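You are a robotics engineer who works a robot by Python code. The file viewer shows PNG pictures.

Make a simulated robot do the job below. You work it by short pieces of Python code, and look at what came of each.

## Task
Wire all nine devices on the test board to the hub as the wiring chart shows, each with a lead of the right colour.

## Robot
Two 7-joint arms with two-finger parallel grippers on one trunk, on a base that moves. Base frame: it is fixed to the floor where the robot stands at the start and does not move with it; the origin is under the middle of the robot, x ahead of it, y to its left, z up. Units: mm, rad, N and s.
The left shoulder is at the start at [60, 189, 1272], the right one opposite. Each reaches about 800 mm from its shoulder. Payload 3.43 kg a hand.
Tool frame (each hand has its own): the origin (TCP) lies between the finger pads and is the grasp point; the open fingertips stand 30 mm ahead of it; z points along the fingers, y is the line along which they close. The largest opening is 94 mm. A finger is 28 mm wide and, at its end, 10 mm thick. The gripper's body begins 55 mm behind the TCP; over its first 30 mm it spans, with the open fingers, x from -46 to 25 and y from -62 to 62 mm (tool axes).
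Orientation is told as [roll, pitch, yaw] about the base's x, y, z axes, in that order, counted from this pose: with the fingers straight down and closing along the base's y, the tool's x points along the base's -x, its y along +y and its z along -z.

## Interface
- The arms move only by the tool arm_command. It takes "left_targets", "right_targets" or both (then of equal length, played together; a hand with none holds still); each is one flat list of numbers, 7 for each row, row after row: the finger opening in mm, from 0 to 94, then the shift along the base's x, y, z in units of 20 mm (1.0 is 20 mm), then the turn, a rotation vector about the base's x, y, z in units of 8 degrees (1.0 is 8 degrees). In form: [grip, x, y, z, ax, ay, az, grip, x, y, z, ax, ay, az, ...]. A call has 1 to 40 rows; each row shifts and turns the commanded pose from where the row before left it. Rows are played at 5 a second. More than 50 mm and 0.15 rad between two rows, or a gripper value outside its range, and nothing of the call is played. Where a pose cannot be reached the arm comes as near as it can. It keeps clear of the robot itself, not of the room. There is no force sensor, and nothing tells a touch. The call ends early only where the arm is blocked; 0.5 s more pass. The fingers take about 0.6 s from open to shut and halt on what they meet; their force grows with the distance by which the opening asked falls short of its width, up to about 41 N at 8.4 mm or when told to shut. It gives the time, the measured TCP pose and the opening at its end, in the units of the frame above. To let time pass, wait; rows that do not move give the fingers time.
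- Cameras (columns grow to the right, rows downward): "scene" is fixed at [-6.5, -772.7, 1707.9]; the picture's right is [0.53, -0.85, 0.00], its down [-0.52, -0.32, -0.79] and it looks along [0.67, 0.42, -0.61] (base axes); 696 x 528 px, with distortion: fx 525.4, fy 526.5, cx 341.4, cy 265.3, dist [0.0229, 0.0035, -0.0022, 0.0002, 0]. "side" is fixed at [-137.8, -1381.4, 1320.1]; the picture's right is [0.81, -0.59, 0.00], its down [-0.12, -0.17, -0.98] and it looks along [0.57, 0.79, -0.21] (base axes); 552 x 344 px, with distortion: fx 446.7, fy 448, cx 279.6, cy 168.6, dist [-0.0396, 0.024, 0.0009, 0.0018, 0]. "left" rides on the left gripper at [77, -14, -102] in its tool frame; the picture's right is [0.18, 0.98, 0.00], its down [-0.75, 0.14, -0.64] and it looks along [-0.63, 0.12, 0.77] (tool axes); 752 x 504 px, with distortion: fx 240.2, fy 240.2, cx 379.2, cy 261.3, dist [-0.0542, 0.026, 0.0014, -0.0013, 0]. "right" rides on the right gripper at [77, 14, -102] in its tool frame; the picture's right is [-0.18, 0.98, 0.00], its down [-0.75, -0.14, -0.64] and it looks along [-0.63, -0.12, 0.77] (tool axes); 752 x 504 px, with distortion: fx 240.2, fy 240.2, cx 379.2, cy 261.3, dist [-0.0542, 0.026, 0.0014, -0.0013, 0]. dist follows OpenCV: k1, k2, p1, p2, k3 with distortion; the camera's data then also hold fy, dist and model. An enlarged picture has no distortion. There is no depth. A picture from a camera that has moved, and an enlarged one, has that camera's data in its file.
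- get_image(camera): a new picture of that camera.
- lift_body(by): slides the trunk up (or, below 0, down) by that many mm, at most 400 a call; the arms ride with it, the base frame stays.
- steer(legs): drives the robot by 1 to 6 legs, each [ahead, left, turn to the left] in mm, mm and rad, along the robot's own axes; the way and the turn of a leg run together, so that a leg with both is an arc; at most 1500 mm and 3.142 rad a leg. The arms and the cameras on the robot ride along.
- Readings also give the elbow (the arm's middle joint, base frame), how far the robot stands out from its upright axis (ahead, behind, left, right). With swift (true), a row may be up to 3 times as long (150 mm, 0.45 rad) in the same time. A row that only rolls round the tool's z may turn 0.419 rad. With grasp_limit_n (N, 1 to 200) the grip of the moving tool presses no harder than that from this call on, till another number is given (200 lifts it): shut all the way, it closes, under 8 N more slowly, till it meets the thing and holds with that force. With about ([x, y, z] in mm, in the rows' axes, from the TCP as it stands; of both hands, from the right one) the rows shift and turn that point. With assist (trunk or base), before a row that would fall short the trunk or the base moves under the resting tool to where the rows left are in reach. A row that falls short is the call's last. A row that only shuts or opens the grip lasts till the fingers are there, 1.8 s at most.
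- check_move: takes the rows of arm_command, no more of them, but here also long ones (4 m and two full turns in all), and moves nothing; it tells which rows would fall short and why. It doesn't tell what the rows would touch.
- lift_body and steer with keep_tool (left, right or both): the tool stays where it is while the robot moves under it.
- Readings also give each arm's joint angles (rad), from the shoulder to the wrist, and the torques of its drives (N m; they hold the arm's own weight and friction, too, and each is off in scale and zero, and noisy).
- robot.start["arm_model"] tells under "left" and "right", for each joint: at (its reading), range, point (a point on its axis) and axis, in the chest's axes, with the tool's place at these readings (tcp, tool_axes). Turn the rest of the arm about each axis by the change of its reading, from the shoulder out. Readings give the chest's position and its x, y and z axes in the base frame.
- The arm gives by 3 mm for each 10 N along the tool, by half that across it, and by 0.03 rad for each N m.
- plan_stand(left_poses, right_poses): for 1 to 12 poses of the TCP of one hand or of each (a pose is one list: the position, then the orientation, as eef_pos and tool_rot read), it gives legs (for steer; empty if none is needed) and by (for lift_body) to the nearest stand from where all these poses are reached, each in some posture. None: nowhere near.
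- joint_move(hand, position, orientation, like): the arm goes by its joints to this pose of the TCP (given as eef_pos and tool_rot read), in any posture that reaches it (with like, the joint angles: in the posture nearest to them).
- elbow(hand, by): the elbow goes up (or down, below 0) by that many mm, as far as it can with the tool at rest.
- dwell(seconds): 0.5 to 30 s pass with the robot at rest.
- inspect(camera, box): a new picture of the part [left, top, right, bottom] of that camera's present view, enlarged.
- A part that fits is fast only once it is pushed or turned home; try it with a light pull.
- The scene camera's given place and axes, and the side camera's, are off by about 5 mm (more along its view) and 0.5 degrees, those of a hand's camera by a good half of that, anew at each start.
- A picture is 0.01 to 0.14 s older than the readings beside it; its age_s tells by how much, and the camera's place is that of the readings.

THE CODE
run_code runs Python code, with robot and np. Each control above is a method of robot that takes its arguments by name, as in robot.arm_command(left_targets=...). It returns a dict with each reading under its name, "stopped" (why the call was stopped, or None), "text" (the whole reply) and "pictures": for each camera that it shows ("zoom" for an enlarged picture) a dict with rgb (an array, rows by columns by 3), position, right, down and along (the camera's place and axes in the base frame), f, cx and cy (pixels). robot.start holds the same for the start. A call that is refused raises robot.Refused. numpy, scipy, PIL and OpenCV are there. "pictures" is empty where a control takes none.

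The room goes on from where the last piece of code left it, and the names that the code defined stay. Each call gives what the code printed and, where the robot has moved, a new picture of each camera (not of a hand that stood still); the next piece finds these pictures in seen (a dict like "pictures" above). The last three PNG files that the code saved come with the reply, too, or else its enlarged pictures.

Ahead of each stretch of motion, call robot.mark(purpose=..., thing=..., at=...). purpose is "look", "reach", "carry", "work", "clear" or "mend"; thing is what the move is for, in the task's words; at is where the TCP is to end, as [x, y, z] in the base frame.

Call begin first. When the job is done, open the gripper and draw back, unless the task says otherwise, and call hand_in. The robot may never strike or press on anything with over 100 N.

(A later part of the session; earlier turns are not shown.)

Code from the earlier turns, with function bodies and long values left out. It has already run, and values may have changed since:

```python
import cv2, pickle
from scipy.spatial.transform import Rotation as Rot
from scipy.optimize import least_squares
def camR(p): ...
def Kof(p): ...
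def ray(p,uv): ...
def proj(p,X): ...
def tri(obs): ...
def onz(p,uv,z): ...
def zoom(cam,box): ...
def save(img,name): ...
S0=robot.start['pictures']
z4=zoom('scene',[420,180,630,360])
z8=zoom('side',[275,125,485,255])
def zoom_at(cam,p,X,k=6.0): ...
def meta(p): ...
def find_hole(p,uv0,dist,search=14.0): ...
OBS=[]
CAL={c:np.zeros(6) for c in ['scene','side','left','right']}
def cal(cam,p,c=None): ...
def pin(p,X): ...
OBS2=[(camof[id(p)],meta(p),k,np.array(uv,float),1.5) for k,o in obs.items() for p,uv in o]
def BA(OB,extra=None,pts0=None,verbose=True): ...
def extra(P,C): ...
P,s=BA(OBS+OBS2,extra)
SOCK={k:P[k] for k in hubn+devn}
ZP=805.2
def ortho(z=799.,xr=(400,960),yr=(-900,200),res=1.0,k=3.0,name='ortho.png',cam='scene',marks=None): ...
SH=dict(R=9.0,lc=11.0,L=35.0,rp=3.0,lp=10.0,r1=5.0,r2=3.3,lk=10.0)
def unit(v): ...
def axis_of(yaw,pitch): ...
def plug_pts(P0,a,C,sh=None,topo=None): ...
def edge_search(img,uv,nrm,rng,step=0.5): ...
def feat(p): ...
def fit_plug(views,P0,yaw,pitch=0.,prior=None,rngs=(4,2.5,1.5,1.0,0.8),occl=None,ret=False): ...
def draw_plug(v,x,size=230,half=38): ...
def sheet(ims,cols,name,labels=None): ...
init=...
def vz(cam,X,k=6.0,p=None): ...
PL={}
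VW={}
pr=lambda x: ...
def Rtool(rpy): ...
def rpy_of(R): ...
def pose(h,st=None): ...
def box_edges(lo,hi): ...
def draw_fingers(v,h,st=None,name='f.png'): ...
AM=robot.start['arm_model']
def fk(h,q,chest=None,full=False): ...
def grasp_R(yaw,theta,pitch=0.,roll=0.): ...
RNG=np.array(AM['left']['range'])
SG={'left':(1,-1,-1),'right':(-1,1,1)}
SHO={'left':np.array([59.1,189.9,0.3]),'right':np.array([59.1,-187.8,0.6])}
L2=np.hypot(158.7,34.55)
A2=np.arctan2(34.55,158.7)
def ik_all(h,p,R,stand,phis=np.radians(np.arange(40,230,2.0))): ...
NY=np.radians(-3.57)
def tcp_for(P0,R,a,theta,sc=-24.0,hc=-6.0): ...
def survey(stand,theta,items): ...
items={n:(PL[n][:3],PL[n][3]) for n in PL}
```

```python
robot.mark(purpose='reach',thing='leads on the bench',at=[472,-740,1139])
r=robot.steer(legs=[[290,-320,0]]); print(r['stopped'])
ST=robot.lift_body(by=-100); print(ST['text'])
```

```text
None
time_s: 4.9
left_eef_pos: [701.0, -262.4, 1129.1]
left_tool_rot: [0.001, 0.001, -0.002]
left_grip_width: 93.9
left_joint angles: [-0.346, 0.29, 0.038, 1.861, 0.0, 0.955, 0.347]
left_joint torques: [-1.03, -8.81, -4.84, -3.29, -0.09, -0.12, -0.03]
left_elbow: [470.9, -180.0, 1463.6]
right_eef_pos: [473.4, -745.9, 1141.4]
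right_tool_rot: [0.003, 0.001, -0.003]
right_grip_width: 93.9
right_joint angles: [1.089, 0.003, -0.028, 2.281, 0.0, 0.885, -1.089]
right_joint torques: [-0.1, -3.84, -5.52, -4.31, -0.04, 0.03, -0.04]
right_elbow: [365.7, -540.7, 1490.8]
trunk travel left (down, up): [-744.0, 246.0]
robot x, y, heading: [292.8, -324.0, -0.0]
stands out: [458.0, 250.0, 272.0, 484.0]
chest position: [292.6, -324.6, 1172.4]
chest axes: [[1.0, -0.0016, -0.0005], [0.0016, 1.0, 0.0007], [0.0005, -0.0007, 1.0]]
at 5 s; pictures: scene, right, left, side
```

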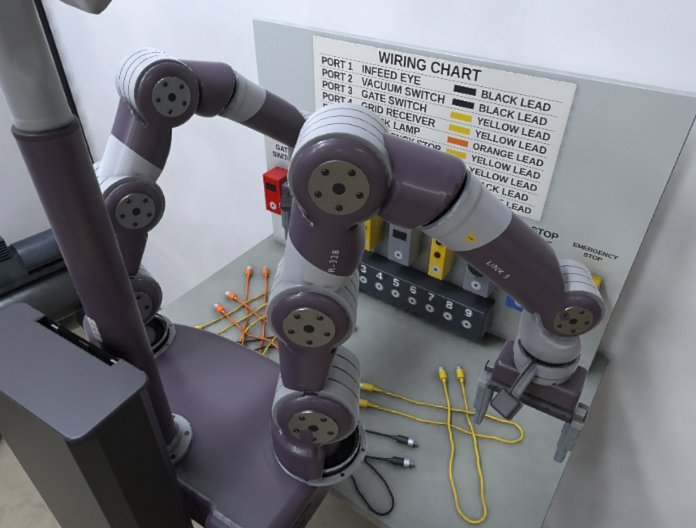

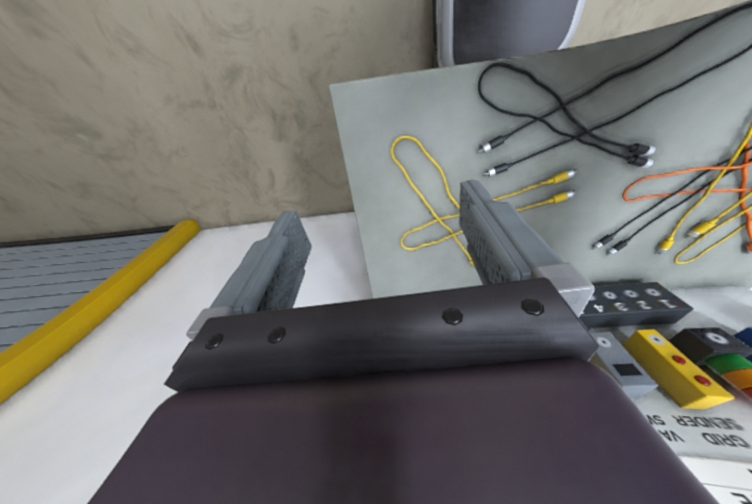

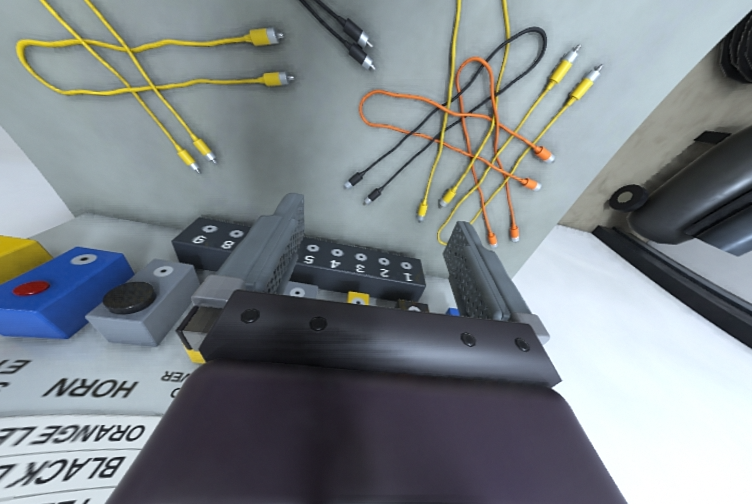

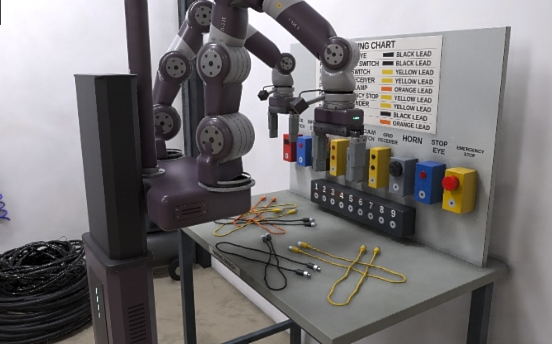

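```python
def ray_box(o,D,lo,hi):
    with np.errstate(divide='ignore',invalid='ignore'):
        t1=(np.array(lo)-o)/D; t2=(np.array(hi)-o)/D
    tn=np.minimum(t1,t2).max(1); tf=np.maximum(t1,t2).min(1)
    return (tn<tf)&(tf>0)&(tn<0.999)
def hand_boxes(g,m=0.):
    B=[([-14-m,g-m,2],[14+m,g+10+m,30+m]),([-15.5-m,g-m,-55],[15.5+m,g+15+m,3+m])]
    B+=[([lo[0],-hi[1],lo[2]],[hi[0],-lo[1],hi[2]]) for lo,hi in B]
    B+=[([-26-m,-50-m,-100],[26+m,50+m,-55+m])]
    return B
def occl_fn(st,m=0.7,hands=('left','right')):
    def f(v,pts):
        pts=np.atleast_2d(pts); out=np.zeros(len(pts),bool)
        for h in hands:
            p,R=pose(h,st); o=R.T@(v['position']-p); D=(pts-v['position'])@R
            for lo,hi in hand_boxes(st[h+'_grip_width']/2,m): out|=ray_box(o,D,lo,hi)
        return out
    return f
def in_view(cam,p,X,mg=8):
    q=cal(cam,p)
    if (np.array(X)-q['position'])@q['along']<20: return False
    u=pin(q,X)[0]; h,w=p['rgb'].shape[:2]
    return mg<u[0]<w-mg and mg<u[1]<h-mg
def zoom_pt(cam,p,X,k=6.0):
    q=cal(cam,p); uv=proj(q,X); h,w=p['rgb'].shape[:2]; bw,bh=w/k,h/k
    l=min(max(uv[0]-bw/2,0),w-bw); t=min(max(uv[1]-bh/2,0),h-bh)
    return zoom(cam,[l,t,l+bw,t+bh])
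OB=[(o[0],o[1],o[2],o[3],0.5 if o[0] in('scene','side') else 0.7,0) for o in OBS]   # last: station id
def add_sockets(cam,p,st,sid,names=None,search=6.0,verbose=True):
    oc=occl_fn(st,2.0); out={}
    for k in (names or SOCK):
        X=SOCK[k]
        if not in_view(cam,p,X): continue
        ring=np.array([X+6*np.array([0,np.cos(t),np.sin(t)]) for t in np.arange(0,6.28,0.785)])
        if oc(cal(cam,p),ring).any(): continue
        z=zoom_pt(cam,p,X); q=cal(cam,z); dep=(X-q['position'])@q['along']
        u0=pin(q,X)[0]
        if not(10<u0[0]<z['rgb'].shape[1]-10 and 10<u0[1]<z['rgb'].shape[0]-10): continue
        r=find_hole(z,u0,dep,search)
        if r is None or not 3.5<r[1]<9: continue
        out[k]=(r[0]-u0)*dep/z['f']
        OB.append((cam,meta(z),k,r[0],max(0.6,0.12*z['f']/dep),sid))
    if verbose: print(cam,{k:np.round(v,1).tolist() for k,v in out.items()})
    return out
def add_plugs(cam,p,st,sid,names=None,ims=None,views=None):
    oc=occl_fn(st,2.0); out={}
    for n in (names or PL):
        f=PL[n]; a=axis_of(f[3],f[4]); c=f[:3]-16*a
        if not all(in_view(cam,p,X,10) for X in (f[:3],f[:3]-32*a)): continue
        if oc(cal(cam,p),np.array([f[:3],c,f[:3]-32*a])).any(): continue
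        v=views[n] if views else cal(cam,zoom_pt(cam,p,c))
        d=unit(c-v['position'])
        pri=lambda x:np.array([((x[:3]-f[:3])@d)/0.5,(x[3]-f[3])/0.02,(x[4]-f[4])/0.02])
        x=fit_plug([v],f[:3],f[3],f[4],prior=pri,rngs=(4,3,2,1.2,0.8))
        c2=x[:3]-16*axis_of(x[3],x[4]); out[n]=np.round(c2-c,1).tolist()
        dep=(c-v['position'])@v['along']
        raw=dict(meta(v)); 
        for k_ in('position','right','down','along'): raw[k_]=p[k_]
        OB.append((cam,raw,n,pin(v,c2)[0],0.3*v['f']/dep,sid))
        if ims is not None: ims.append((cam[0]+n,draw_plug(v,x,170,30)))
    print(cam,out)
ims=[]
S1={k:seen[k] for k in seen}
add_plugs('scene',S0['scene'],robot.start,0,views={n:VW[n][0] for n in VW})
add_plugs('side',S0['side'],robot.start,0,views={n:VW[n][1] for n in VW})
for cam in('left','right'):
    add_sockets(cam,S1[cam],ST,1); add_plugs(cam,S1[cam],ST,1,ims=ims)
sheet([i[1] for i in ims],8,'fit.png',[i[0] for i in ims])
```

```text
scene {'Y1a': [-0.1, -0.1, 0.2], 'Y1b': [-0.1, 0.0, 0.0], 'Y2a': [0.0, 0.0, -0.1], 'Y2b': [-0.0, 0.0, -0.1], 'K1a': [-0.3, 0.0, -0.0], 'K1b': [-0.2, 0.0, -0.2], 'K2a': [-0.0, 0.0, -0.0], 'K2b': [-0.1, 0.0, -0.1], 'K3a': [-0.0, 0.0, -0.0], 'K3b': [0.0, 0.1, -0.1], 'Y3a': [0.0, -0.0, 0.1], 'Y3b': [-0.0, -0.0, 0.0], 'Y4a': [-0.0, -0.0, 0.0], 'Y4b': [-0.0, -0.0, 0.0], 'O1a': [0.1, 0.0, 0.0], 'O1b': [0.0, 0.0, -0.0], 'O2a': [0.0, 0.0, -0.0], 'O2b': [0.0, 0.1, -0.1]}
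side {'Y1a': [0.1, 0.1, -0.0], 'Y1b': [0.2, -0.1, -0.0], 'Y2a': [0.1, -0.1, 0.2], 'Y2b': [0.1, -0.1, 0.2], 'K1a': [0.4, -0.1, -0.0], 'K1b': [0.3, -0.2, 0.0], 'K2a': [-0.8, -0.5, 1.7], 'K2b': [-0.8, -0.4, 1.4], 'K3a': [0.1, 0.0, -0.0], 'K3b': [0.1, -0.1, 0.1], 'Y3a': [-0.1, 0.2, -0.0], 'Y3b': [0.1, 0.0, -0.0], 'Y4a': [0.1, 0.0, -0.0], 'Y4b': [0.1, 0.0, -0.0], 'O1a': [-2.1, -0.4, -0.7], 'O1b': [-0.5, -0.7, 0.4], 'O2a': [0.4, -1.7, -0.2], 'O2b': [0.2, -0.9, -0.6]}
left {'p1': [2.6, -0.8], 'p2': [2.7, -0.8], 'p3': [2.7, -0.8], 'p4': [2.6, -0.4], 'p5': [2.7, -0.4], 'p9': [3.3, -0.0], 'horn': [3.3, -0.3], 'stopeye': [4.2, 0.0]}
left {'Y1a': [-0.4, 3.0, 3.7], 'Y1b': [0.1, 2.9, 3.3], 'Y2a': [-0.1, 2.3, -0.4], 'Y2b': [0.1, 2.7, -0.7], 'K2a': [-0.7, 1.4, 4.3], 'K2b': [-0.5, 1.3, 0.9], 'K3a': [-0.8, 2.3, -0.3], 'K3b': [-0.3, 2.6, -0.4], 'Y3a': [-1.2, -0.2, 2.8], 'Y3b': [-1.0, -0.0, 2.9], 'Y4a': [-1.4, 1.8, 0.7], 'Y4b': [-1.1, 2.0, 0.2], 'O1a': [-1.9, 2.0, 0.7], 'O2a': [-1.8, 1.7, 0.6], 'O2b': [-2.0, 1.4, 0.6]}
right {'p1': [3.4, -2.3], 'p2': [3.4, -2.1], 'p3': [3.3, -2.1], 'stack': [3.8, -2.2], 'sender': [3.6, -1.9]}
right {'Y1a': [-1.5, 1.8, 0.1], 'Y1b': [-1.6, 1.7, 0.0], 'K1a': [-1.3, 1.6, -0.3], 'K1b': [-1.6, 1.3, -0.1], 'K2a': [-2.0, 1.3, 0.1], 'K2b': [-2.0, 1.2, -0.0], 'K3a': [-2.3, 1.9, -0.2], 'K3b': [-2.0, 1.8, -0.3], 'Y4a': [-2.7, 1.4, -0.2], 'Y4b': [-2.6, 1.6, -0.4]}
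at 5 s; pictures: fit.png
```

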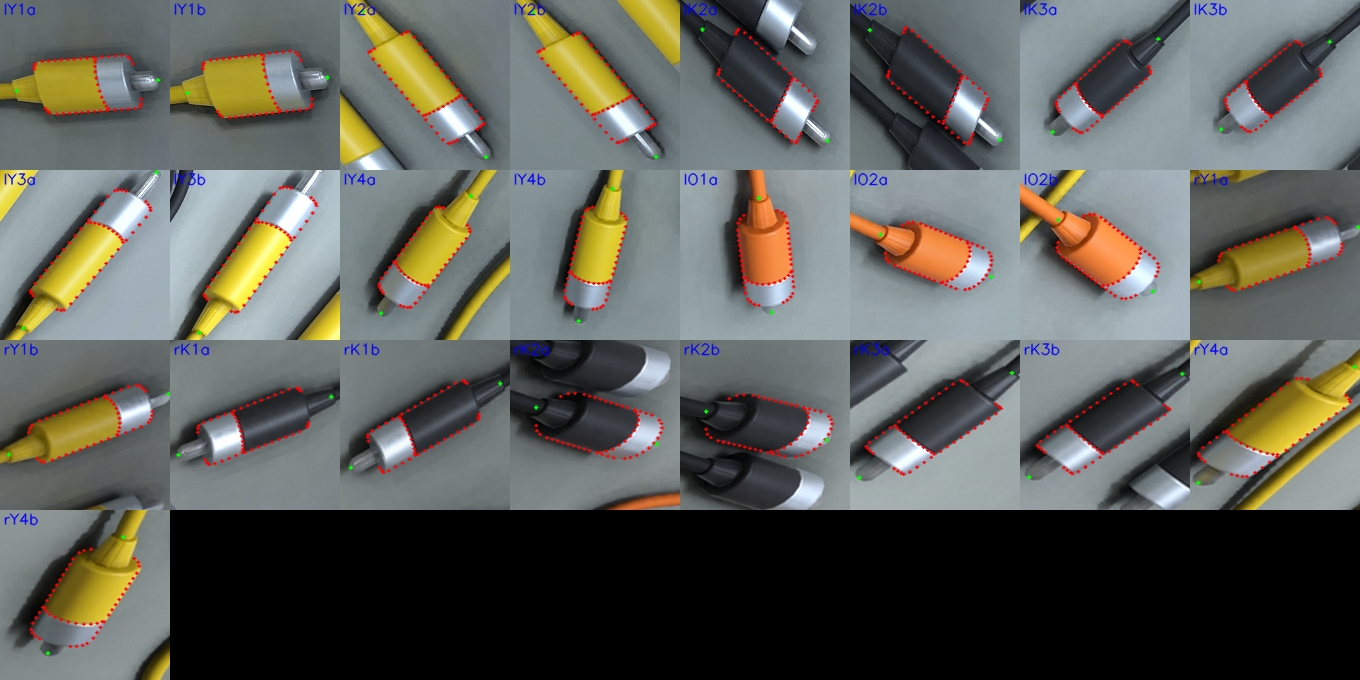

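```python
OB+= [(o[0],o[1],o[2],o[3],2.0,0) for o in OBS2]
TCPc={'left':None,'right':None}
def cal2(cam,p,c,st6):
    q=cal(cam,p,c)
    if st6 is None: return q
    Rm=Rot.from_rotvec(st6[3:]).as_matrix()
    q['position']=q['position']+st6[:3]
    for k in('right','down','along'): q[k]=Rm@q[k]
    return q
STN={}
SIGC={'scene':[4,4,8,.007,.007,.007],'side':[4,4,8,.007,.007,.007],'left':[2.,2.,3,.004,.004,.004],'right':[2.,2.,3,.004,.004,.004]}
MOUNT_EXTRA=[]
def BA2(OB,pts0,verbose=True):
    names=sorted({o[2] for o in OB}); idx={n:i for i,n in enumerate(names)}
    cams=['scene','side','left','right']
    stn=sorted({(o[0],o[5]) for o in OB if o[0] in('left','right')})
    X0=np.array([pts0[n] for n in names]); ns=len(stn)
    G={}
    for j,o in enumerate(OB): G.setdefault((o[0],o[5] if o[0] in('left','right') else 0),[]).append(j)
    GD={}
    for key,js in G.items():
        GD[key]=(OB[js[0]][1],np.array([idx[OB[j][2]] for j in js]),np.array([[(OB[j][3][0]-OB[j][1]['cx'])/OB[j][1]['f'],(OB[j][3][1]-OB[j][1]['cy'])/OB[j][1]['f']] for j in js]),np.array([OB[j][1]['f']/OB[j][4] for j in js]),js)
    def res(x,split=False):
        C={c:x[6*i:6*i+6] for i,c in enumerate(cams)}; Sx={k:x[24+6*i:30+6*i] for i,k in enumerate(stn)}; X=x[24+6*ns:].reshape(-1,3); r=[];lab=[]
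        for key,(m,ii,nn,w,js) in GD.items():
            q=cal2(key[0],m,C[key[0]],Sx.get(key)); c=(X[ii]-q['position'])@np.array([q['right'],q['down'],q['along']]).T
            r.append((c[:,:2]/c[:,2:]-nn)*w[:,None]); lab+=[(key,OB[j][2]) for j in js]
        r=np.concatenate(r)
        if split: return r,lab
        Pn={n:X[idx[n]] for n in names}
        T=np.array([Pn[n][2] for n in names if n in init and n not in('Y4a','O2a','O2b','K1a','K1b')])
        return np.concatenate([r.ravel()]+[C[c]/np.array(SIGC[c]) for c in cams]+[Sx[k]/np.array([.9,.9,.9,.0015,.0015,.0015]) for k in stn]+[extra(Pn,C),(T-T.mean())/0.25]+[f(C) for f in MOUNT_EXTRA])
    x0=np.r_[np.concatenate([CAL[c] for c in cams]),np.concatenate([STN.get(k,np.zeros(6)) for k in stn]),X0.ravel()]
    s=least_squares(res,x0,x_scale=np.r_[np.tile([1,1,1,.001,.001,.001],4+ns),np.ones(X0.size)],loss='soft_l1',f_scale=2.0,max_nfev=40)
    for i,c in enumerate(cams): CAL[c]=s.x[6*i:6*i+6]
    for i,k in enumerate(stn): STN[k]=s.x[24+6*i:30+6*i]
    X=s.x[24+6*ns:].reshape(-1,3); r,lab=res(s.x,True)
    cov=np.linalg.pinv(s.jac.T@s.jac); sd=np.sqrt(np.diag(cov))
    if verbose:
        for i,c in enumerate(cams): print(c,CAL[c][:3],np.degrees(CAL[c][3:]),'sd',sd[6*i:6*i+3],np.degrees(sd[6*i+3:6*i+6]),'rms',round(np.sqrt(np.mean([np.sum(a**2)/2 for a,l in zip(r,lab) if l[0][0]==c] or [0])),2))
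        for k in stn[-6:]: print(k,STN[k][:3],np.degrees(STN[k][3:]))
        print('worst',[(lab[i],np.round(r[i],1).tolist()) for i in np.argsort(-np.linalg.norm(r,axis=1))[:5]])
        print('sd p5',sd[24+6*ns+3*idx['p5']:][:3])
    return {n:X[idx[n]] for n in names}
for n in PL: P[n]=PL[n][:3]-16*axis_of(PL[n][3],PL[n][4])
P=BA2(OB,P)
def take(P,plugs=True):
    global NY,ZP
    for k in SOCK: SOCK[k]=P[k]
    u=SOCK['gate']-SOCK['estop']; NY=np.arctan2(-u[0],u[1])
    if plugs:
        for n in PL: PL[n][:3]=P[n]+16*axis_of(PL[n][3],PL[n][4])
    ZP=np.median([P[n][2] for n in init])
    print('yaw',np.degrees(NY),'ZP',ZP,'p1',SOCK['p1'],'p9',SOCK['p9'],'gate',SOCK['gate'],'estop',SOCK['estop'])
take(P)
print({n:np.round(P[n],1).tolist() for n in PL})
```

```text
scene [-1.64 -0.52  3.53] [0.31 0.04 0.21] sd [1.79 1.77 2.71] [0.07 0.09 0.07] rms 0.27
side [ 0.55  2.29 -1.65] [-0.42  0.37  0.16] sd [2.35 2.04 3.18] [0.04 0.11 0.06] rms 0.87
left [ 0.63 -1.42 -4.35] [ 0.12 -0.02  0.06] sd [1.63 1.64 2.45] [0.11 0.09 0.1 ] rms 0.52
right [-0.05  2.01  3.14] [-0.06  0.05 -0.22] sd [1.54 1.6  2.32] [0.1  0.1  0.12] rms 0.4
('left', 0) [ 0.02  0.18 -0.3 ] [0.05 0.04 0.06]
('left', 1) [-0.46 -0.13  0.37] [-0.05 -0.02 -0.07]
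('right', 0) [ 0.12  0.19 -0.03] [-0.   -0.    0.03]
('right', 1) [ 0.31 -0.28  0.08] [-0.01 -0.   -0.01]
worst [((('side', 0), 'O1a'), [4.0, -3.3]), ((('side', 0), 'O2a'), [-3.7, -0.4]), ((('side', 0), 'K2b'), [1.2, 3.0]), ((('left', 0), 'K1b_end'), [-2.0, 1.6]), ((('side', 0), 'K2a'), [1.3, 2.1])]
sd p5 [2.5  1.8  2.39]
yaw -3.4743765857952287 ZP 807.0872067608611 p1 [ 929.67 -159.9   854.68] p9 [ 906.36 -543.42  854.66] gate [941.92  40.02 973.81] estop [ 894.37 -743.23  973.59]
{'Y1a': [658.0, -416.4, 807.0], 'Y1b': [615.3, -427.9, 807.0], 'Y2a': [778.4, -544.3, 807.4], 'Y2b': [801.2, -576.6, 807.1], 'K1a': [583.2, -549.2, 806.6], 'K1b': [536.8, -562.4, 807.1], 'K2a': [612.4, -300.7, 807.3], 'K2b': [590.4, -309.6, 807.7], 'K3a': [812.9, -251.4, 807.1], 'K3b': [788.8, -290.5, 807.2], 'Y3a': [584.3, 24.8, 807.0], 'Y3b': [572.0, -19.1, 807.0], 'Y4a': [788.6, -110.9, 808.8], 'Y4b': [826.5, -150.0, 807.0], 'O1a': [839.7, 61.6, 806.9], 'O1b': [865.3, 22.8, 807.2], 'O2a': [733.9, 34.2, 807.8], 'O2b': [681.7, 27.8, 806.5]}
at 5 s; pictures: none, as the robot has not moved
```

```python
def finger_views(h,st,pic,k=6.0):
    p,R=pose(h,st); g=st[h+'_grip_width']/2; out=[]
    for sg in(1,-1):
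        z=zoom_pt(h,pic,p+R@np.array([2,sg*(g+3),17]),k); out.append(z)
    return out
def overlay_f(z,h,st):
    v=cal(h,z); p,R=pose(h,st); g=st[h+'_grip_width']/2; im=v['rgb'].copy()
    for a,b in box_edges([-14,g,3],[14,g+10,30])+box_edges([-14,-g-10,3],[14,-g,30]):
        u=pin(v,np.array([p+R@a,p+R@b]))
        for t in np.linspace(0,1,14):
            w=u[0]*(1-t)+u[1]*t
            if abs(w).max()<5000: cv2.circle(im,tuple(np.round(w*8).astype(int)),8,(255,0,0),-1,cv2.LINE_AA,3)
    return im
FV={h:finger_views(h,ST,S1[h]) for h in('left','right')}
sheet([overlay_f(z,'left',ST) for z in FV['left']],2,'fl.png'); sheet([overlay_f(z,'right',ST) for z in FV['right']],2,'fr.png')
```

```text
at 5 s; pictures: fl.png, fr.png
```

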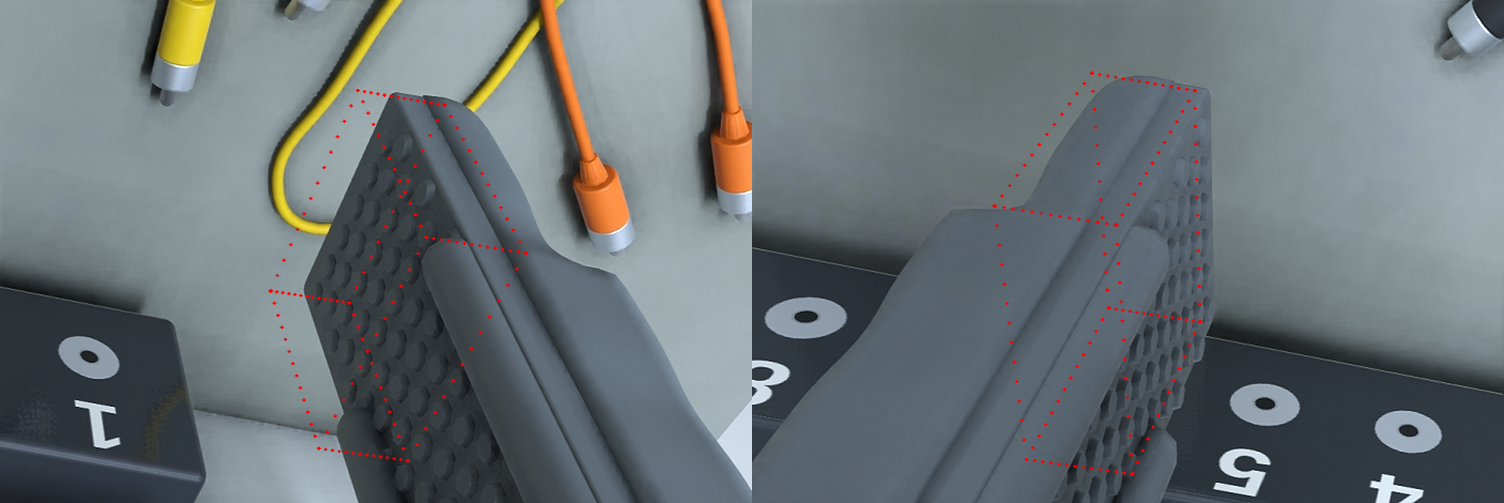

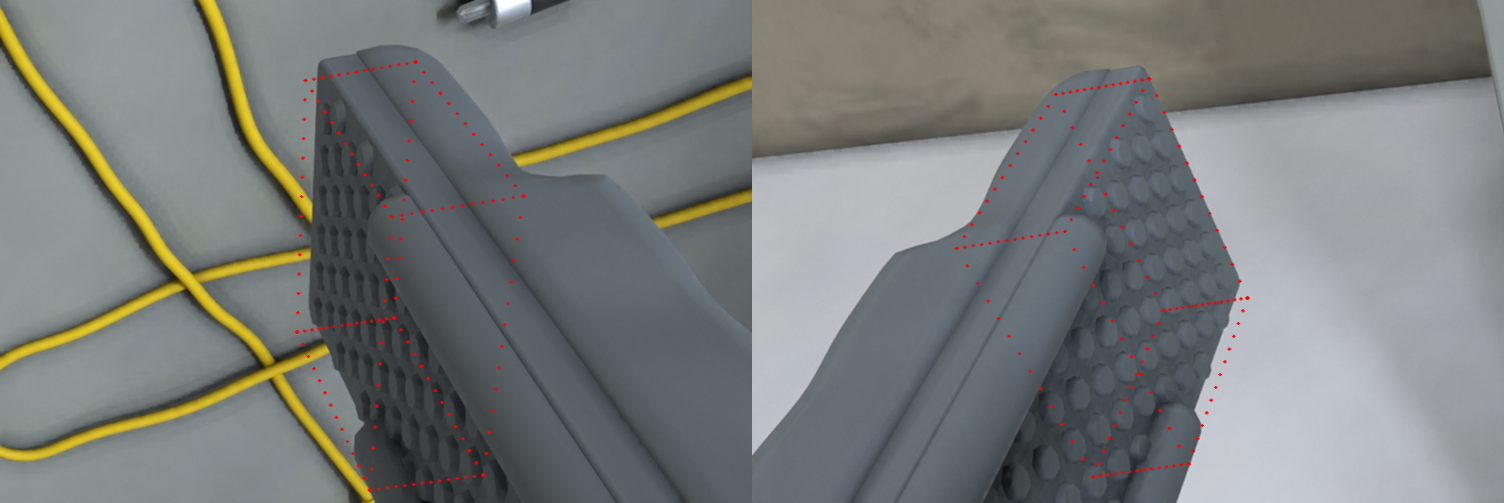

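```python
FC={'left':[[(395,92),(304,289)],[(457,88),(462,322)]],'right':[[(320,60),(310,319)],[(392,67),(489,281)]]}
ST1=ST
def mount_res(C,d=0.9,w=13.9,zt=29.8):
    r=[]
    for h in FC:
        p,R=pose(h,ST1); g=ST1[h+'_grip_width']/2
        for z,sg,cs in zip(FV[h],(1,-1),FC[h]):
            v=cal(h,meta(z),C[h]); X=np.array([p+R@np.array([sx*w,sg*(g+d),zt]) for sx in(1,-1)])
            r.append(((pin(v,X)-np.array(cs))/3.5).ravel())
    return np.concatenate(r)
def rr(y):
    C={'left':np.r_[y[:3],CAL['left'][3:]],'right':np.r_[y[3:6],CAL['right'][3:]]}
    return np.r_[mount_res(C,y[6],y[7]),y[:6]/3,(y[7]-14)/0.3]
s=least_squares(rr,np.r_[np.zeros(6),1,14]); print(s.x,np.round(s.fun,1))
dd,ww=s.x[6],s.x[7]
MOUNT_EXTRA[:]=[lambda C:mount_res(C,dd,ww)]
P=BA2(OB,P); take(P); print(np.round(mount_res(CAL,dd,ww),1))
print({n:np.round(P[n],1).tolist() for n in PL})
```

```text
[-2.22 -1.47 -3.24 -0.43  3.64  3.2   0.9  13.93] [ 0.  -0.1 -0.   0.9  0.1 -0.1 -0.2 -0.6 -0.1  0.7 -0.1 -1.  -0.1 -0.6  0.3  1.1 -0.7 -0.5 -1.1 -0.1  1.2  1.1 -0.2]
scene [-0.41 -0.45  5.55] [0.31 0.09 0.24] sd [1.32 1.3  1.51] [0.07 0.07 0.06] rms 0.27
side [1.26 2.17 0.49] [-0.42  0.42  0.16] sd [1.76 1.24 2.18] [0.04 0.08 0.05] rms 0.86
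left [-2.07 -1.47 -3.52] [ 0.1  -0.06  0.1 ] sd [0.29 0.35 0.56] [0.1  0.08 0.08] rms 0.52
right [-0.28  3.58  3.4 ] [-0.06 -0.01 -0.22] sd [0.3  0.33 0.5 ] [0.09 0.08 0.1 ] rms 0.41
('left', 0) [ 0.35  0.13 -0.29] [0.05 0.02 0.08]
('left', 1) [-0.66  0.28  0.89] [-0.04 -0.02 -0.06]
('right', 0) [ 0.09  0.07 -0.09] [-0.01  0.01  0.02]
('right', 1) [ 0.1  -0.49 -0.29] [-0.    0.   -0.01]
worst [((('side', 0), 'O1a'), [4.0, -3.3]), ((('side', 0), 'O2a'), [-3.7, -0.4]), ((('side', 0), 'K2b'), [1.2, 2.9]), ((('left', 0), 'K1b_end'), [-2.0, 1.7]), ((('side', 0), 'O2b'), [-2.3, -0.9])]
sd p5 [1.24 0.81 1.15]
yaw -3.517140252352818 ZP 808.052858035162 p1 [ 929.84 -162.58  855.53] p9 [ 906.3  -545.1   855.52] gate [942.18  36.79 974.38] estop [ 894.17 -744.38  974.16]
[-0.3 -0.3 -0.2  0.7  0.2  0.  -0.1 -0.6  0.1  0.6  0.1 -1.  -0.3 -0.5  0.2  1.2]
{'Y1a': [658.7, -418.2, 808.0], 'Y1b': [616.1, -429.6, 808.0], 'Y2a': [778.6, -545.9, 808.4], 'Y2b': [801.4, -578.1, 808.1], 'K1a': [584.0, -550.6, 807.6], 'K1b': [537.7, -563.8, 808.1], 'K2a': [613.2, -302.7, 808.3], 'K2b': [591.3, -311.6, 808.7], 'K3a': [813.3, -253.8, 808.1], 'K3b': [789.3, -292.7, 808.1], 'Y3a': [585.5, 21.9, 808.0], 'Y3b': [573.2, -21.9, 807.9], 'Y4a': [789.2, -113.6, 809.7], 'Y4b': [826.9, -152.7, 808.0], 'O1a': [840.2, 58.4, 807.9], 'O1b': [865.7, 19.6, 808.2], 'O2a': [734.7, 31.1, 808.7], 'O2b': [682.7, 24.8, 807.5]}
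at 5 s; pictures: none, as the robot has not moved
```

```python
def board_axes():
    a=axis_of(NY,0); l=np.array([-np.sin(NY),np.cos(NY),0]); return a,l,np.array([0,0,1.])
def draw_cyl(v,base,r,L,im=None):
    a,l,u=board_axes(); im=v['rgb'].copy() if im is None else im
    for s_ in(0,-L):
        X=np.array([base+a*s_+r*(np.cos(t)*l+np.sin(t)*u) for t in np.linspace(0,6.28,40)])
        for w in pin(v,X): cv2.circle(im,tuple(np.round(w*8).astype(int)),9,(0,255,0),-1,cv2.LINE_AA,3)
    return im
ve=[cal('scene',z4),cal('side',zoom_pt('side',S0['side'],SOCK['estop']+[0,0,30]))]
X,e=tri([(cal('scene',z4),(486,360)),(cal('side',z8),(451,156))]); a,l,u=board_axes(); d=X-SOCK['estop']; print('button front centre',d@a,d@l,d@u,e)
X,e=tri([(cal('scene',z4),(212,253)),(cal('side',z8),(313,118))]); d=X-SOCK['horn']; print('horn front centre',d@a,d@l,d@u,e)
save(draw_cyl(ve[0],SOCK['estop']+[0,0,52],20,20,draw_cyl(ve[0],SOCK['horn']+[0,0,52],24,8)),'e1.png'); save(draw_cyl(ve[1],SOCK['estop']+[0,0,52],20,20),'e2.png')
```

```text
button front centre -20.842357397579978 1.0996688675635435 57.57826830680244 [np.float64(2.862342457299644), np.float64(2.862342457299823)]
horn front centre -8.892686805830008 0.46576621249426536 55.642854661157116 [np.float64(0.6178710508757619), np.float64(0.6178710508755126)]
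at 5 s; pictures: e1.png, e2.png
```

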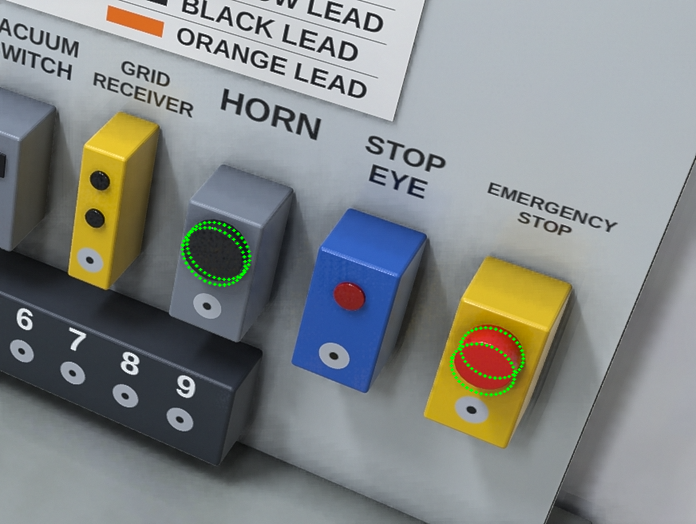

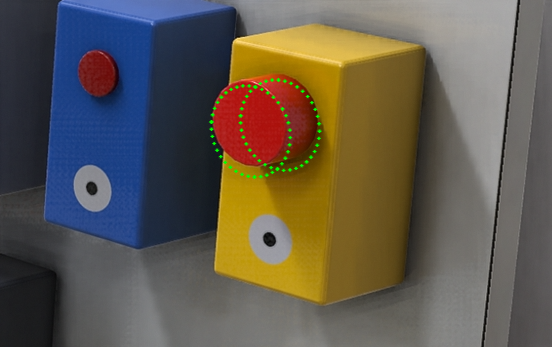

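```python
TH=np.radians(40); SC=-25.5; HC=-6.2
SH.update(R=7.45,lc=10.15,L=31.9,lp=10.0,lk=10.0)
CMD={h:[*pose(h),94.0] for h in('left','right')}
def timeline(start,wps,vmax=190.,wmax=0.62,smooth=0.4):
    """wps: dicts p,R,g,v(optional),t(min time). returns list of (p,R,g) at 5 Hz"""
    dt=0.01; p0,R_,g0=start; Ps=[np.array(p0,float)];Qs=[Rot.from_matrix(R_).as_quat()];Gs=[g0]
    for w in wps:
        p1=np.array(w.get('p',p0),float); R1=w.get('R',R_); g1=w.get('g',g0)
        rv=Rot.from_matrix(R1@R_.T).as_rotvec()
        T=max(np.linalg.norm(p1-p0)/w.get('v',vmax),np.linalg.norm(rv)/w.get('w',wmax),w.get('t',0.02)); n=max(1,int(np.ceil(T/dt)))
        t=np.arange(1,n+1)/n
        Ps+=list(p0+np.outer(t,p1-p0)); Gs+=list(g0+t*(g1-g0)); Qs+=list((Rot.from_rotvec(np.outer(t,rv))*Rot.from_matrix(R_)).as_quat())
        p0,R_,g0=p1,R1,g1
    Qs=np.array(Qs)
    for i in range(1,len(Qs)):
        if Qs[i]@Qs[i-1]<0: Qs[i]*=-1
    A=np.c_[np.array(Ps),Qs,np.array(Gs)]; k=max(1,int(smooth/dt))
    A=np.r_[np.repeat(A[:1],k,0),A,np.repeat(A[-1:],k,0)]
    c=np.cumsum(np.r_[np.zeros((1,8)),A],0); B=(c[k:]-c[:-k])/k
    n=max(1,int(np.ceil((len(B)-3)*dt/0.2)))
    ii=np.linspace(0,len(B)-1,n+1)[1:]
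    Bi=np.array([np.interp(ii,np.arange(len(B)),B[:,j]) for j in range(8)]).T
    return [(b[:3],Rot.from_quat(b[3:7]).as_matrix(),float(np.clip(b[7],0,94))) for b in Bi]
def rows_of(start,tl):
    p0,R_,_=start; out=[]
    for p1,R1,g in tl:
        out.append([round(g,2),*((p1-p0)/20),*(np.degrees(Rot.from_matrix(R1@R_.T).as_rotvec())/8)]); p0,R_=p1,R1
    return np.array(out)
def resample(start,tl,n):
    if len(tl)>=n: return tl
    return tl+[tl[-1]]*(n-len(tl))
def check(h,wps,start=None):
    st=CMD[h]; tl=[(np.array(w['p'],float),w['R'],w.get('g',st[2])) for w in wps]
    r=robot.check_move(**{h+'_targets':[float(v) for v in rows_of(st,tl).ravel()]}); return r['text']
LOG=[]
def play(tls,**kw):
    global ST
    n=max(len(t) for t in tls.values()); tls={h:resample(CMD[h],t,n) for h,t in tls.items()}
    for i in range(0,n,40):
        args={h+'_targets':[float(v) for v in rows_of(CMD[h],t[i:i+40]).ravel()] for h,t in tls.items()}
        ST=robot.arm_command(**args,**kw)
        for h,t in tls.items(): CMD[h]=list(t[i:i+40][-1])
        for h in tls:
            p,R=pose(h); e=p-CMD[h][0]; er=np.degrees(Rot.from_matrix(R@CMD[h][1].T).as_rotvec())
            print('%s t=%.1f rows=%d at %s err %s rot %s grip %.1f q %s'%(h[0],ST['time_s'],len(tls[h][i:i+40]),np.round(p,1),np.round(e,1),np.round(er,2),ST[h+'_grip_width'],np.round(ST[h+'_joint angles'],2)))
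        LOG.append(({h:[np.copy(c) for c in CMD[h]] for h in CMD},{k:v for k,v in ST.items() if k!='pictures'}))
        head=ST['text'].split('time_s')[0].strip()
        if ST['stopped'] or head: print('STOPPED:',ST['stopped'],'|',head)
        if ST['stopped']: return False
    return True
def move(h,wps,vmax=190.,wmax=0.62,smooth=0.4,**kw): return play({h:timeline(CMD[h],wps,vmax,wmax,smooth)},**kw)
def grasp_pose(x,theta=None,sc=None,hc=None,roll=0.):
    theta=TH if theta is None else theta; a=axis_of(x[3],x[4]); R=grasp_R(x[3],theta,x[4],roll)
    return tcp_for(x[:3],R,a,theta,SC if sc is None else sc,HC if hc is None else hc),R
def sock_x(n,gap=0.): return np.r_[SOCK[n]-gap*axis_of(NY,0),NY,0]
UP=np.array([0,0,1.])
x=PL['Y2a'].copy(); x[4]=0
pg,Rg=grasp_pose(x); pi_,Ri=grasp_pose(sock_x('p6',20)); pe,_=grasp_pose(sock_x('p6',-5))
print(pg,pi_)
print(check('right',[dict(p=pg+45*UP,R=Rg),dict(p=pg,R=Rg),dict(p=pg+50*UP,R=Rg),dict(p=pi_,R=Ri),dict(p=pe,R=Ri)]))
print(check('left',[dict(p=[690,-70,1090],R=grasp_R(0,np.radians(15)))]))
```

```text
[ 763.33 -555.47  833.8 ] [ 861.21 -398.26  881.3 ]
right hand would fall short: row 4, 5 (row 4: joint 3, 5 at its end (1 is at the shoulder); short by 63.0 mm and 0.209 rad; another posture of the arm reaches the last pose; with assist the robot looks for a place from which the rows are in reach)
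every row is in reach
at 5 s; pictures: scene, side
```

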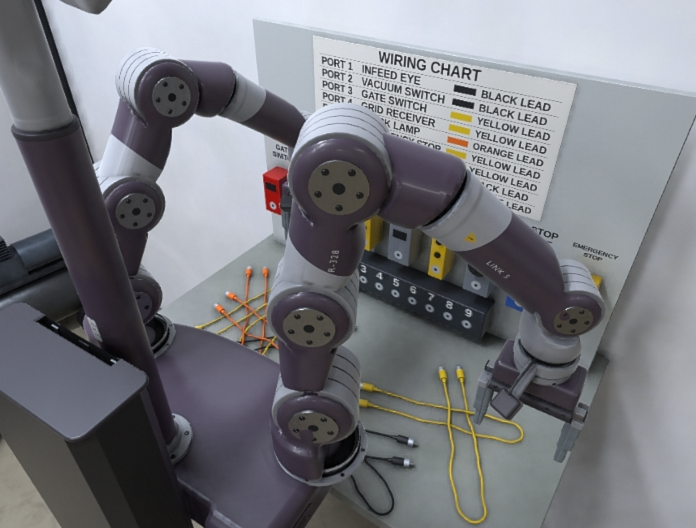

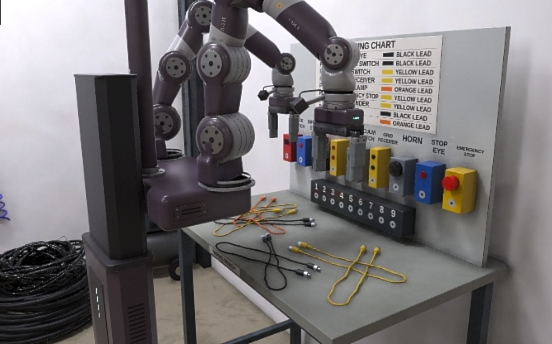

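```python
STAND=np.array([292.0,-324.0,1172.0,0.0])
def Ry_(t): c,s=np.cos(t),np.sin(t); return np.array([[c,0,s],[0,1,0],[-s,0,c]])
def Rz_(t): c,s=np.cos(t),np.sin(t); return np.array([[c,-s,0],[s,c,0],[0,0,1]])
def fk2(h,q):
    s1,s5,s7=SG[h]; o=STAND[:3]+Rz_(STAND[3])@SHO[h]; R=Rz_(STAND[3]+s1*q[0]); ez=np.array([0,0,1.]); ey=R[:,1]
    pts=[o,o];ax=[s1*ez,ey]
    R2=R@Ry_(q[1]); p3=o+158.8*R2[:,2]; R3=R2@Ry_(q[2]); p4=p3+R3@np.array([34.55,0,158.7]); R4=R3@Ry_(q[3]); W=p4+R4@np.array([-34.9,0,270.5])
    R5=R4@Rz_(s5*q[4]); R6=R5@Ry_(q[5]); R7=R6@Rz_(s7*q[6])
    pts+=[p3,p4,W,W,W]; ax+=[ey,ey,s5*R4[:,2],R5[:,1],s7*R6[:,2]]
    return W+205*R7[:,2],R7,np.array(pts),np.array(ax)
def track(h,q,tl,start,sub=4,w=np.ones(7),lam=0.02):
    q=np.array(q,float); p0,R_=start[0],start[1]; out=[]
    for p1,R1,_ in tl:
        rv=Rot.from_matrix(R1@R_.T).as_rotvec(); n=max(1,int(np.ceil(max(np.linalg.norm(p1-p0)/10,np.linalg.norm(rv)/0.04))))
        for t in np.arange(1,n+1)/n:
            pt=p0+t*(p1-p0); Rt=Rot.from_rotvec(t*rv).as_matrix()@R_
            for it in range(4):
                p,R,pts,ax=fk2(h,q); E=Rt@R.T; e=np.r_[(pt-p)/1000,0.3*0.5*np.array([E[2,1]-E[1,2],E[0,2]-E[2,0],E[1,0]-E[0,1]])]
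                if np.abs(e).max()<1e-4: break
                J=np.r_[np.cross(ax,(p-pts)/1000).T,0.3*ax.T]; free=w.copy()
                for k in range(3):
                    Jw=J*free; dq=free*(Jw.T@np.linalg.solve(Jw@Jw.T+lam**2*0.1*np.eye(6),e))
                    bad=((q+dq>RNG[:,1])|(q+dq<RNG[:,0]))&(free>0)
                    if not bad.any(): break
                    free=np.where(bad,0,free)
                q=np.clip(q+dq,RNG[:,0],RNG[:,1])
        p,R,_,_=fk2(h,q); out.append(np.r_[q,np.linalg.norm(p-p1),np.linalg.norm(Rot.from_matrix(R1@R.T).as_rotvec())]); p0,R_=p1,R1
    return np.array(out)
def emu(h,wps,show=True):
    tl=[(np.array(w['p'],float),w['R'],0) for w in wps]; o=track(h,ST[h+'_joint angles'],tl,CMD[h])
    if show:
        for r in o: print('   ',np.round(r,2),'phi',round(np.degrees(r[1:4].sum())))
    return o
print(fk2('right',ST['right_joint angles'])[0],fk2('left',ST['left_joint angles'])[0])
W=[dict(p=pg+45*UP,R=Rg),dict(p=pg,R=Rg),dict(p=pg+50*UP,R=Rg),dict(p=pi_,R=Ri),dict(p=pe,R=Ri)]
emu('right',W)
for n in['p6','estop','p8','stopeye','p9','horn']:
    Q=ik_all('right',*grasp_pose(sock_x(n)),STAND); ph=np.degrees(Q[:,1:4].sum(1)); print(n,ph.min(),ph.max(),np.degrees(Q[0,0]))
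for n in['Y2a','Y2b','Y1a','K1a','K1b']:
    Q=ik_all('right',*grasp_pose(PL[n]),STAND); ph=np.degrees(Q[:,1:4].sum(1)); print(n,ph.min(),ph.max(),np.degrees(Q[0,0]))
```

```text
[ 472.83 -744.6  1141.76] [ 698.62 -259.38 1130.25]
    [ 0.36  0.39  1.16  1.34  1.92  0.58 -2.77  0.    0.  ] phi 166
    [ 0.36  0.54  1.2   1.2   1.99  0.59 -2.85  0.    0.  ] phi 168
    [ 0.36  0.37  1.15  1.36  1.91  0.57 -2.76  0.    0.  ] phi 165
    [-0.1   0.48  1.22  0.93  2.83  0.2  -2.95 49.05  0.29] phi 151
    [-0.11  0.55  1.22  0.78  2.83  0.1  -2.95 45.88  0.29] phi 146
p6 132.0 162.0 -16.80867761362237
estop 116.00000000000001 146.0 30.501973693332488
p8 138.00000000000003 166.0 -3.603391023372818
stopeye 124.0 152.0 18.017527255690858
p9 140.0 166.0 3.3967028007974855
horn 128.0 154.0 3.9699820575473845
Y2a 158.0 181.99999999999997 20.033762994389047
Y2b 152.0 178.0 24.366183776542535
Y1a 154.0 180.0 8.242161242914765
K1a 176.0 206.0 -26.894808613409307
K1b 190.00000000000003 222.0 -30.884480664911315
at 5 s; pictures: none, as the robot has not moved
```

```python
def carry_wps(x,sock,theta=None,lift=45,gap=22,back=50):
    pg,Rg=grasp_pose(x,theta); pi_,Ri=grasp_pose(sock_x(sock,gap),theta); a=axis_of(NY,0)
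    return [dict(p=pg+lift*UP,R=Rg),dict(p=pi_-back*a+15*UP,R=Ri),dict(p=pi_,R=Ri),dict(p=pi_+(gap+4)*a,R=Ri)]
def eval_carry(h,x,sock,theta=None,regime=-1):
    pg,Rg=grasp_pose(x,theta); Q=ik_all(h,pg,Rg,STAND); Q=Q[(np.sign(Q[:,5])==regime)&(Q[:,2]>-0.1)]
    if not len(Q): return None
    q=Q[Q[:,7].argmax(),:7]
    tl=timeline([pg,Rg,0],carry_wps(x,sock,theta)); o=track(h,q,tl,[pg,Rg])
    mg=np.minimum(o[:,:7]-RNG[:,0],RNG[:,1]-o[:,:7]).min()
    return q,o,mg
pairs=[('right','Y2a','p6'),('right','Y2b','estop'),('right','K1a','p8'),('right','K1b','stopeye'),('right','Y1a','p4'),('right','Y1a','p7'),('right','Y1b','receiver'),('right','Y1b','sender'),('right','K2a','p2'),('right','K2b','vacuum'),('left','K2a','p2'),('left','K2b','vacuum'),
('left','K3a','p1'),('left','K3b','infeed'),('left','Y4b','p3'),('left','Y4a','gate'),('left','O1b','p5'),('left','O1a','stack'),('left','O2a','p9'),('left','O2b','horn'),('right','O2b','horn'),('left','Y3b','p4'),('left','Y3a','receiver')]
for zc in(1172,1272):
    STAND[2]=zc; print(zc)
    for h,n,sk in pairs:
        r=eval_carry(h,PL[n],sk)
        if r is None: print('  ',h,n,sk,'none'); continue
        q,o,mg=r; print('  ',h[0],n,'%-8s'%sk,q[4:],'->',o[-1,4:7],'mg %.2f err %.0f minq6 %.2f maxstep %.2f phi %d->%d'%(mg,o[:,7].max(),np.abs(o[:,5]).min(),np.abs(np.diff(o[:,:7],axis=0)).max(),np.degrees(q[1:4].sum()),np.degrees(o[-1,1:4].sum())))
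STAND[2]=1172
```

```text
1172
   r Y2a p6       [-0.98 -0.63  0.09] -> [ 0.72 -0.34 -0.42] mg 0.81 err 0 minq6 0.34 maxstep 0.32 phi 176->156
   r Y2b estop    [-1.07 -0.66  0.14] -> [-1.47 -0.3   1.09] mg 0.53 err 0 minq6 0.30 maxstep 0.14 phi 174->144
   r K1a p8       [ 1.47 -0.65  0.4 ] -> [ 0.23 -0.34 -0.13] mg 0.60 err 0 minq6 0.34 maxstep 0.15 phi 194->159
   r K1b stopeye  [ 1.12 -0.73  0.77] -> [-0.8  -0.22  0.6 ] mg 0.33 err 0 minq6 0.22 maxstep 0.30 phi 208->149
   r Y1a p4       [-2.01 -0.7   0.1 ] -> [ 1.24 -0.36 -0.79] mg 0.68 err 0 minq6 0.36 maxstep 0.28 phi 176->151
   r Y1a p7       [-2.01 -0.7   0.1 ] -> [ 0.45 -0.36 -0.24] mg 0.76 err 0 minq6 0.36 maxstep 0.20 phi 176->159
   r Y1b receiver [-2.01 -0.68  0.  ] -> [ 0.88 -0.2  -0.69] mg 0.38 err 0 minq6 0.20 maxstep 0.42 phi 180->147
   r Y1b sender   [-2.01 -0.68  0.  ] -> [ 1.95 -0.42 -1.47] mg 0.45 err 0 minq6 0.26 maxstep 0.44 phi 180->136
   r K2a p2       [-0.63 -0.96 -0.28] -> [ 1.86 -0.45 -1.31] mg 0.39 err 0 minq6 0.45 maxstep 0.36 phi 198->139
   r K2b vacuum   [-0.63 -0.9  -0.3 ] -> [ 1.42 -0.29 -1.06] mg 0.51 err 0 minq6 0.29 maxstep 0.32 phi 198->145
   l K2a p2       [ 2.24 -0.79 -0.12] -> [ 0.18 -0.35 -0.1 ] mg 0.60 err 0 minq6 0.35 maxstep 0.23 phi 174->159
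   l K2b vacuum   [ 2.31 -0.73 -0.13] -> [ 1.55 -0.26 -1.22] mg 0.41 err 0 minq6 0.26 maxstep 0.18 phi 174->142
   l K3a p1       [-0.62 -0.6   0.1 ] -> [-0.04 -0.31  0.02] mg 0.88 err 0 minq6 0.31 maxstep 0.14 phi 174->157
   l K3b infeed   [-0.55 -0.62  0.06] -> [-1.04 -0.19  0.84] mg 0.56 err 0 minq6 0.19 maxstep 0.15 phi 176->146
   l Y4b p3       [ 0.16 -0.63 -0.02] -> [ 0.46 -0.3  -0.28] mg 0.91 err 0 minq6 0.30 maxstep 0.11 phi 176->156
   l Y4a gate     [-0.48 -0.51  0.06] -> [-1.69 -0.29  1.33] mg 0.42 err 0 minq6 0.29 maxstep 0.19 phi 176->141
   l O1b p5       [ 0.88 -0.44 -0.39] -> [ 1.04 -0.31 -0.7 ] mg 0.79 err 0 minq6 0.31 maxstep 0.13 phi 162->151
   l O1a stack    [ 0.43 -0.53 -0.13] -> [-0.16 -0.11  0.14] mg 0.67 err 0 minq6 0.11 maxstep 0.11 phi 168->146
   l O2a p9       [ 1.58 -0.59 -0.31] -> [ 2.25 -0.59 -1.74] mg 0.33 err 0 minq6 0.52 maxstep 0.22 phi 170->125
   l O2b horn     [ 1.13 -0.66  0.05] -> [ 2.37 -0.67 -1.89] mg 0.33 err 0 minq6 0.59 maxstep 0.17 phi 182->118
   r O2b horn     [-1.77 -0.19  1.53] -> [-0.29 -0.02  0.28] mg 0.00 err 0 minq6 0.02 maxstep 0.63 phi 142->140
   l Y3b p4       [ 2.76 -0.83 -0.08] -> [ 0.67 -0.33 -0.4 ] mg 0.09 err 0 minq6 0.33 maxstep 0.15 phi 172->156
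   l Y3a receiver [ 2.67 -0.87 -0.15] -> [ 2.04 -0.42 -1.6 ] mg 0.19 err 0 minq6 0.41 maxstep 0.17 phi 168->133
1272
   r Y2a p6       [-0.87 -0.69 -0.04] -> [ 0.56 -0.43 -0.25] mg 0.82 err 0 minq6 0.43 maxstep 0.25 phi 182->162
   r Y2b estop    [-1.03 -0.68  0.09] -> [-1.04 -0.34  0.64] mg 0.77 err 0 minq6 0.34 maxstep 0.11 phi 176->153
   r K1a p8       [ 1.3  -0.67  0.63] -> [ 0.17 -0.49 -0.05] mg 0.74 err 0 minq6 0.49 maxstep 0.13 phi 202->167
   r K1b stopeye  [ 1.02 -0.78  0.9 ] -> [-0.45 -0.37  0.23] mg 0.52 err 0 minq6 0.37 maxstep 0.18 phi 213->160
   r Y1a p4       [-1.97 -0.69  0.05] -> [ 1.14 -0.38 -0.68] mg 0.75 err 0 minq6 0.38 maxstep 0.25 phi 178->153
   r Y1a p7       [-1.97 -0.69  0.05] -> [ 0.39 -0.41 -0.18] mg 0.77 err 0 minq6 0.41 maxstep 0.17 phi 178->162
   r Y1b receiver [-1.88 -0.64 -0.16] -> [ 0.46 -0.35 -0.25] mg 0.76 err 0 minq6 0.35 maxstep 0.20 phi 186->158
   r Y1b sender   [-1.88 -0.64 -0.16] -> [ 1.6  -0.39 -1.09] mg 0.49 err 0 minq6 0.39 maxstep 0.34 phi 186->145
   r K2a p2       [-0.59 -1.05 -0.35] -> [ 1.85 -0.45 -1.3 ] mg 0.29 err 0 minq6 0.45 maxstep 0.34 phi 204->139
   r K2b vacuum   [-0.57 -1.01 -0.4 ] -> [ 0.94 -0.36 -0.56] mg 0.60 err 0 minq6 0.36 maxstep 0.21 phi 206->155
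   l K2a p2       [ 2.21 -0.77 -0.08] -> [ 0.15 -0.42 -0.07] mg 0.65 err 0 minq6 0.42 maxstep 0.23 phi 176->163
   l K2b vacuum   [ 2.28 -0.71 -0.09] -> [ 1.06 -0.3  -0.71] mg 0.58 err 0 minq6 0.30 maxstep 0.14 phi 176->151
   l K3a p1       [-0.59 -0.63  0.06] -> [-0.03 -0.37  0.01] mg 0.92 err 0 minq6 0.37 maxstep 0.12 phi 176->161
   l K3b infeed   [-0.5  -0.68  0.  ] -> [-0.58 -0.3   0.36] mg 0.77 err 0 minq6 0.30 maxstep 0.10 phi 180->155
   l Y4b p3       [ 0.15 -0.7  -0.  ] -> [ 0.37 -0.38 -0.19] mg 0.87 err 0 minq6 0.38 maxstep 0.11 phi 180->160
   l Y4a gate     [-0.41 -0.61 -0.03] -> [-1.19 -0.31  0.81] mg 0.56 err 0 minq6 0.31 maxstep 0.15 phi 182->149
   l O1b p5       [ 0.83 -0.46 -0.33] -> [ 0.91 -0.33 -0.56] mg 0.81 err 0 minq6 0.33 maxstep 0.13 phi 164->154
   l O1a stack    [ 0.4  -0.56 -0.1 ] -> [-0.06 -0.28  0.04] mg 0.92 err 0 minq6 0.28 maxstep 0.11 phi 170->155
   l O2a p9       [ 1.53 -0.6  -0.24] -> [ 2.31 -0.6  -1.81] mg 0.01 err 18 minq6 0.52 maxstep 0.62 phi 172->122
   l O2b horn     [ 1.01 -0.71  0.2 ] -> [ 2.28 -0.6  -1.76] mg 0.27 err 0 minq6 0.53 maxstep 0.22 phi 188->124
   r O2b horn     [-1.77 -0.19  1.53] -> [-0.07 -0.07  0.06] mg 0.00 err 0 minq6 0.07 maxstep 0.75 phi 142->143
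   l Y3b p4       [ 2.75 -0.79 -0.06] -> [ 0.58 -0.37 -0.3 ] mg 0.11 err 0 minq6 0.37 maxstep 0.14 phi 174->159
   l Y3a receiver [ 2.65 -0.84 -0.13] -> [ 1.71 -0.37 -1.24] mg 0.21 err 0 minq6 0.37 maxstep 0.19 phi 170->142
at 5 s; pictures: none, as the robot has not moved
```

```python
def best_q(h,p,R,regime=-1):
    Q=ik_all(h,p,R,STAND); Q=Q[(np.sign(Q[:,5])==regime)&(Q[:,2]>-0.1)]
    return Q[Q[:,7].argmax(),:7]
def jpath(h,q1):
    q0=np.array(ST[h+'_joint angles'])
    for t in np.linspace(0,1,7):
        p,R,pts,_=fk2(h,q0+t*(q1-q0)); print('  tcp',np.round(p),'cam',np.round(p+R@np.array([77,0,-102])),'wrist',np.round(pts[4]),'elbow',np.round(pts[3]))
x=PL['Y2a'].copy(); x[4]=0
pg,Rg=grasp_pose(x); pre=pg+50*UP
q1=best_q('right',pre,Rg); print(q1); jpath('right',q1)
```

```text
[ 0.36  0.58  0.79  1.63 -1.07 -0.62  0.19]
  tcp [ 473. -745. 1142.] cam [ 396. -745. 1244.] wrist [ 473. -744. 1347.] elbow [ 365. -539. 1491.]
  tcp [ 516. -789. 1105.] cam [ 440. -775. 1207.] wrist [ 518. -754. 1307.] elbow [ 398. -579. 1479.]
  tcp [ 579. -809. 1065.] cam [ 494. -791. 1159.] wrist [ 562. -750. 1261.] elbow [ 437. -609. 1457.]
  tcp [ 652. -796. 1020.] cam [ 553. -786. 1102.] wrist [ 601. -733. 1209.] elbow [ 479. -625. 1428.]
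  tcp [ 718. -745.  972.] cam [ 608. -755. 1037.] wrist [ 631. -705. 1154.] elbow [ 520. -629. 1391.]
  tcp [ 760. -661.  925.] cam [ 647. -698.  972.] wrist [ 649. -668. 1097.] elbow [ 557. -619. 1349.]
  tcp [ 763. -555.  884.] cam [ 658. -621.  912.] wrist [ 652. -625. 1041.] elbow [ 584. -600. 1304.]
at 5 s; pictures: none, as the robot has not moved
```

```python
def jmove(h,p,R,q):
    global ST
    ST=robot.joint_move(hand=h,position=[float(v) for v in p],orientation=[float(v) for v in rpy_of(R)],like=[float(v) for v in q])
    CMD[h]=[np.array(p,float),R,CMD[h][2]]
    pm,Rm=pose(h); print(ST['stopped'],'|',ST['text'].split('time_s')[0],'t',ST['time_s'],'err',pm-p,np.degrees(Rot.from_matrix(Rm@R.T).as_rotvec()),'q',np.round(ST[h+'_joint angles'],2))
robot.mark(purpose='reach',thing='yellow lead, first plug',at=[float(v) for v in pg])
jmove('right',pre,Rg,q1)
```

```text
None |  t 7.5 err [ 0.77 -0.13  0.4 ] [-0.12 -0.14 -0.18] q [ 0.36  0.58  0.77  1.66 -1.04 -0.63  0.16]
at 8 s; pictures: scene, right, side
```

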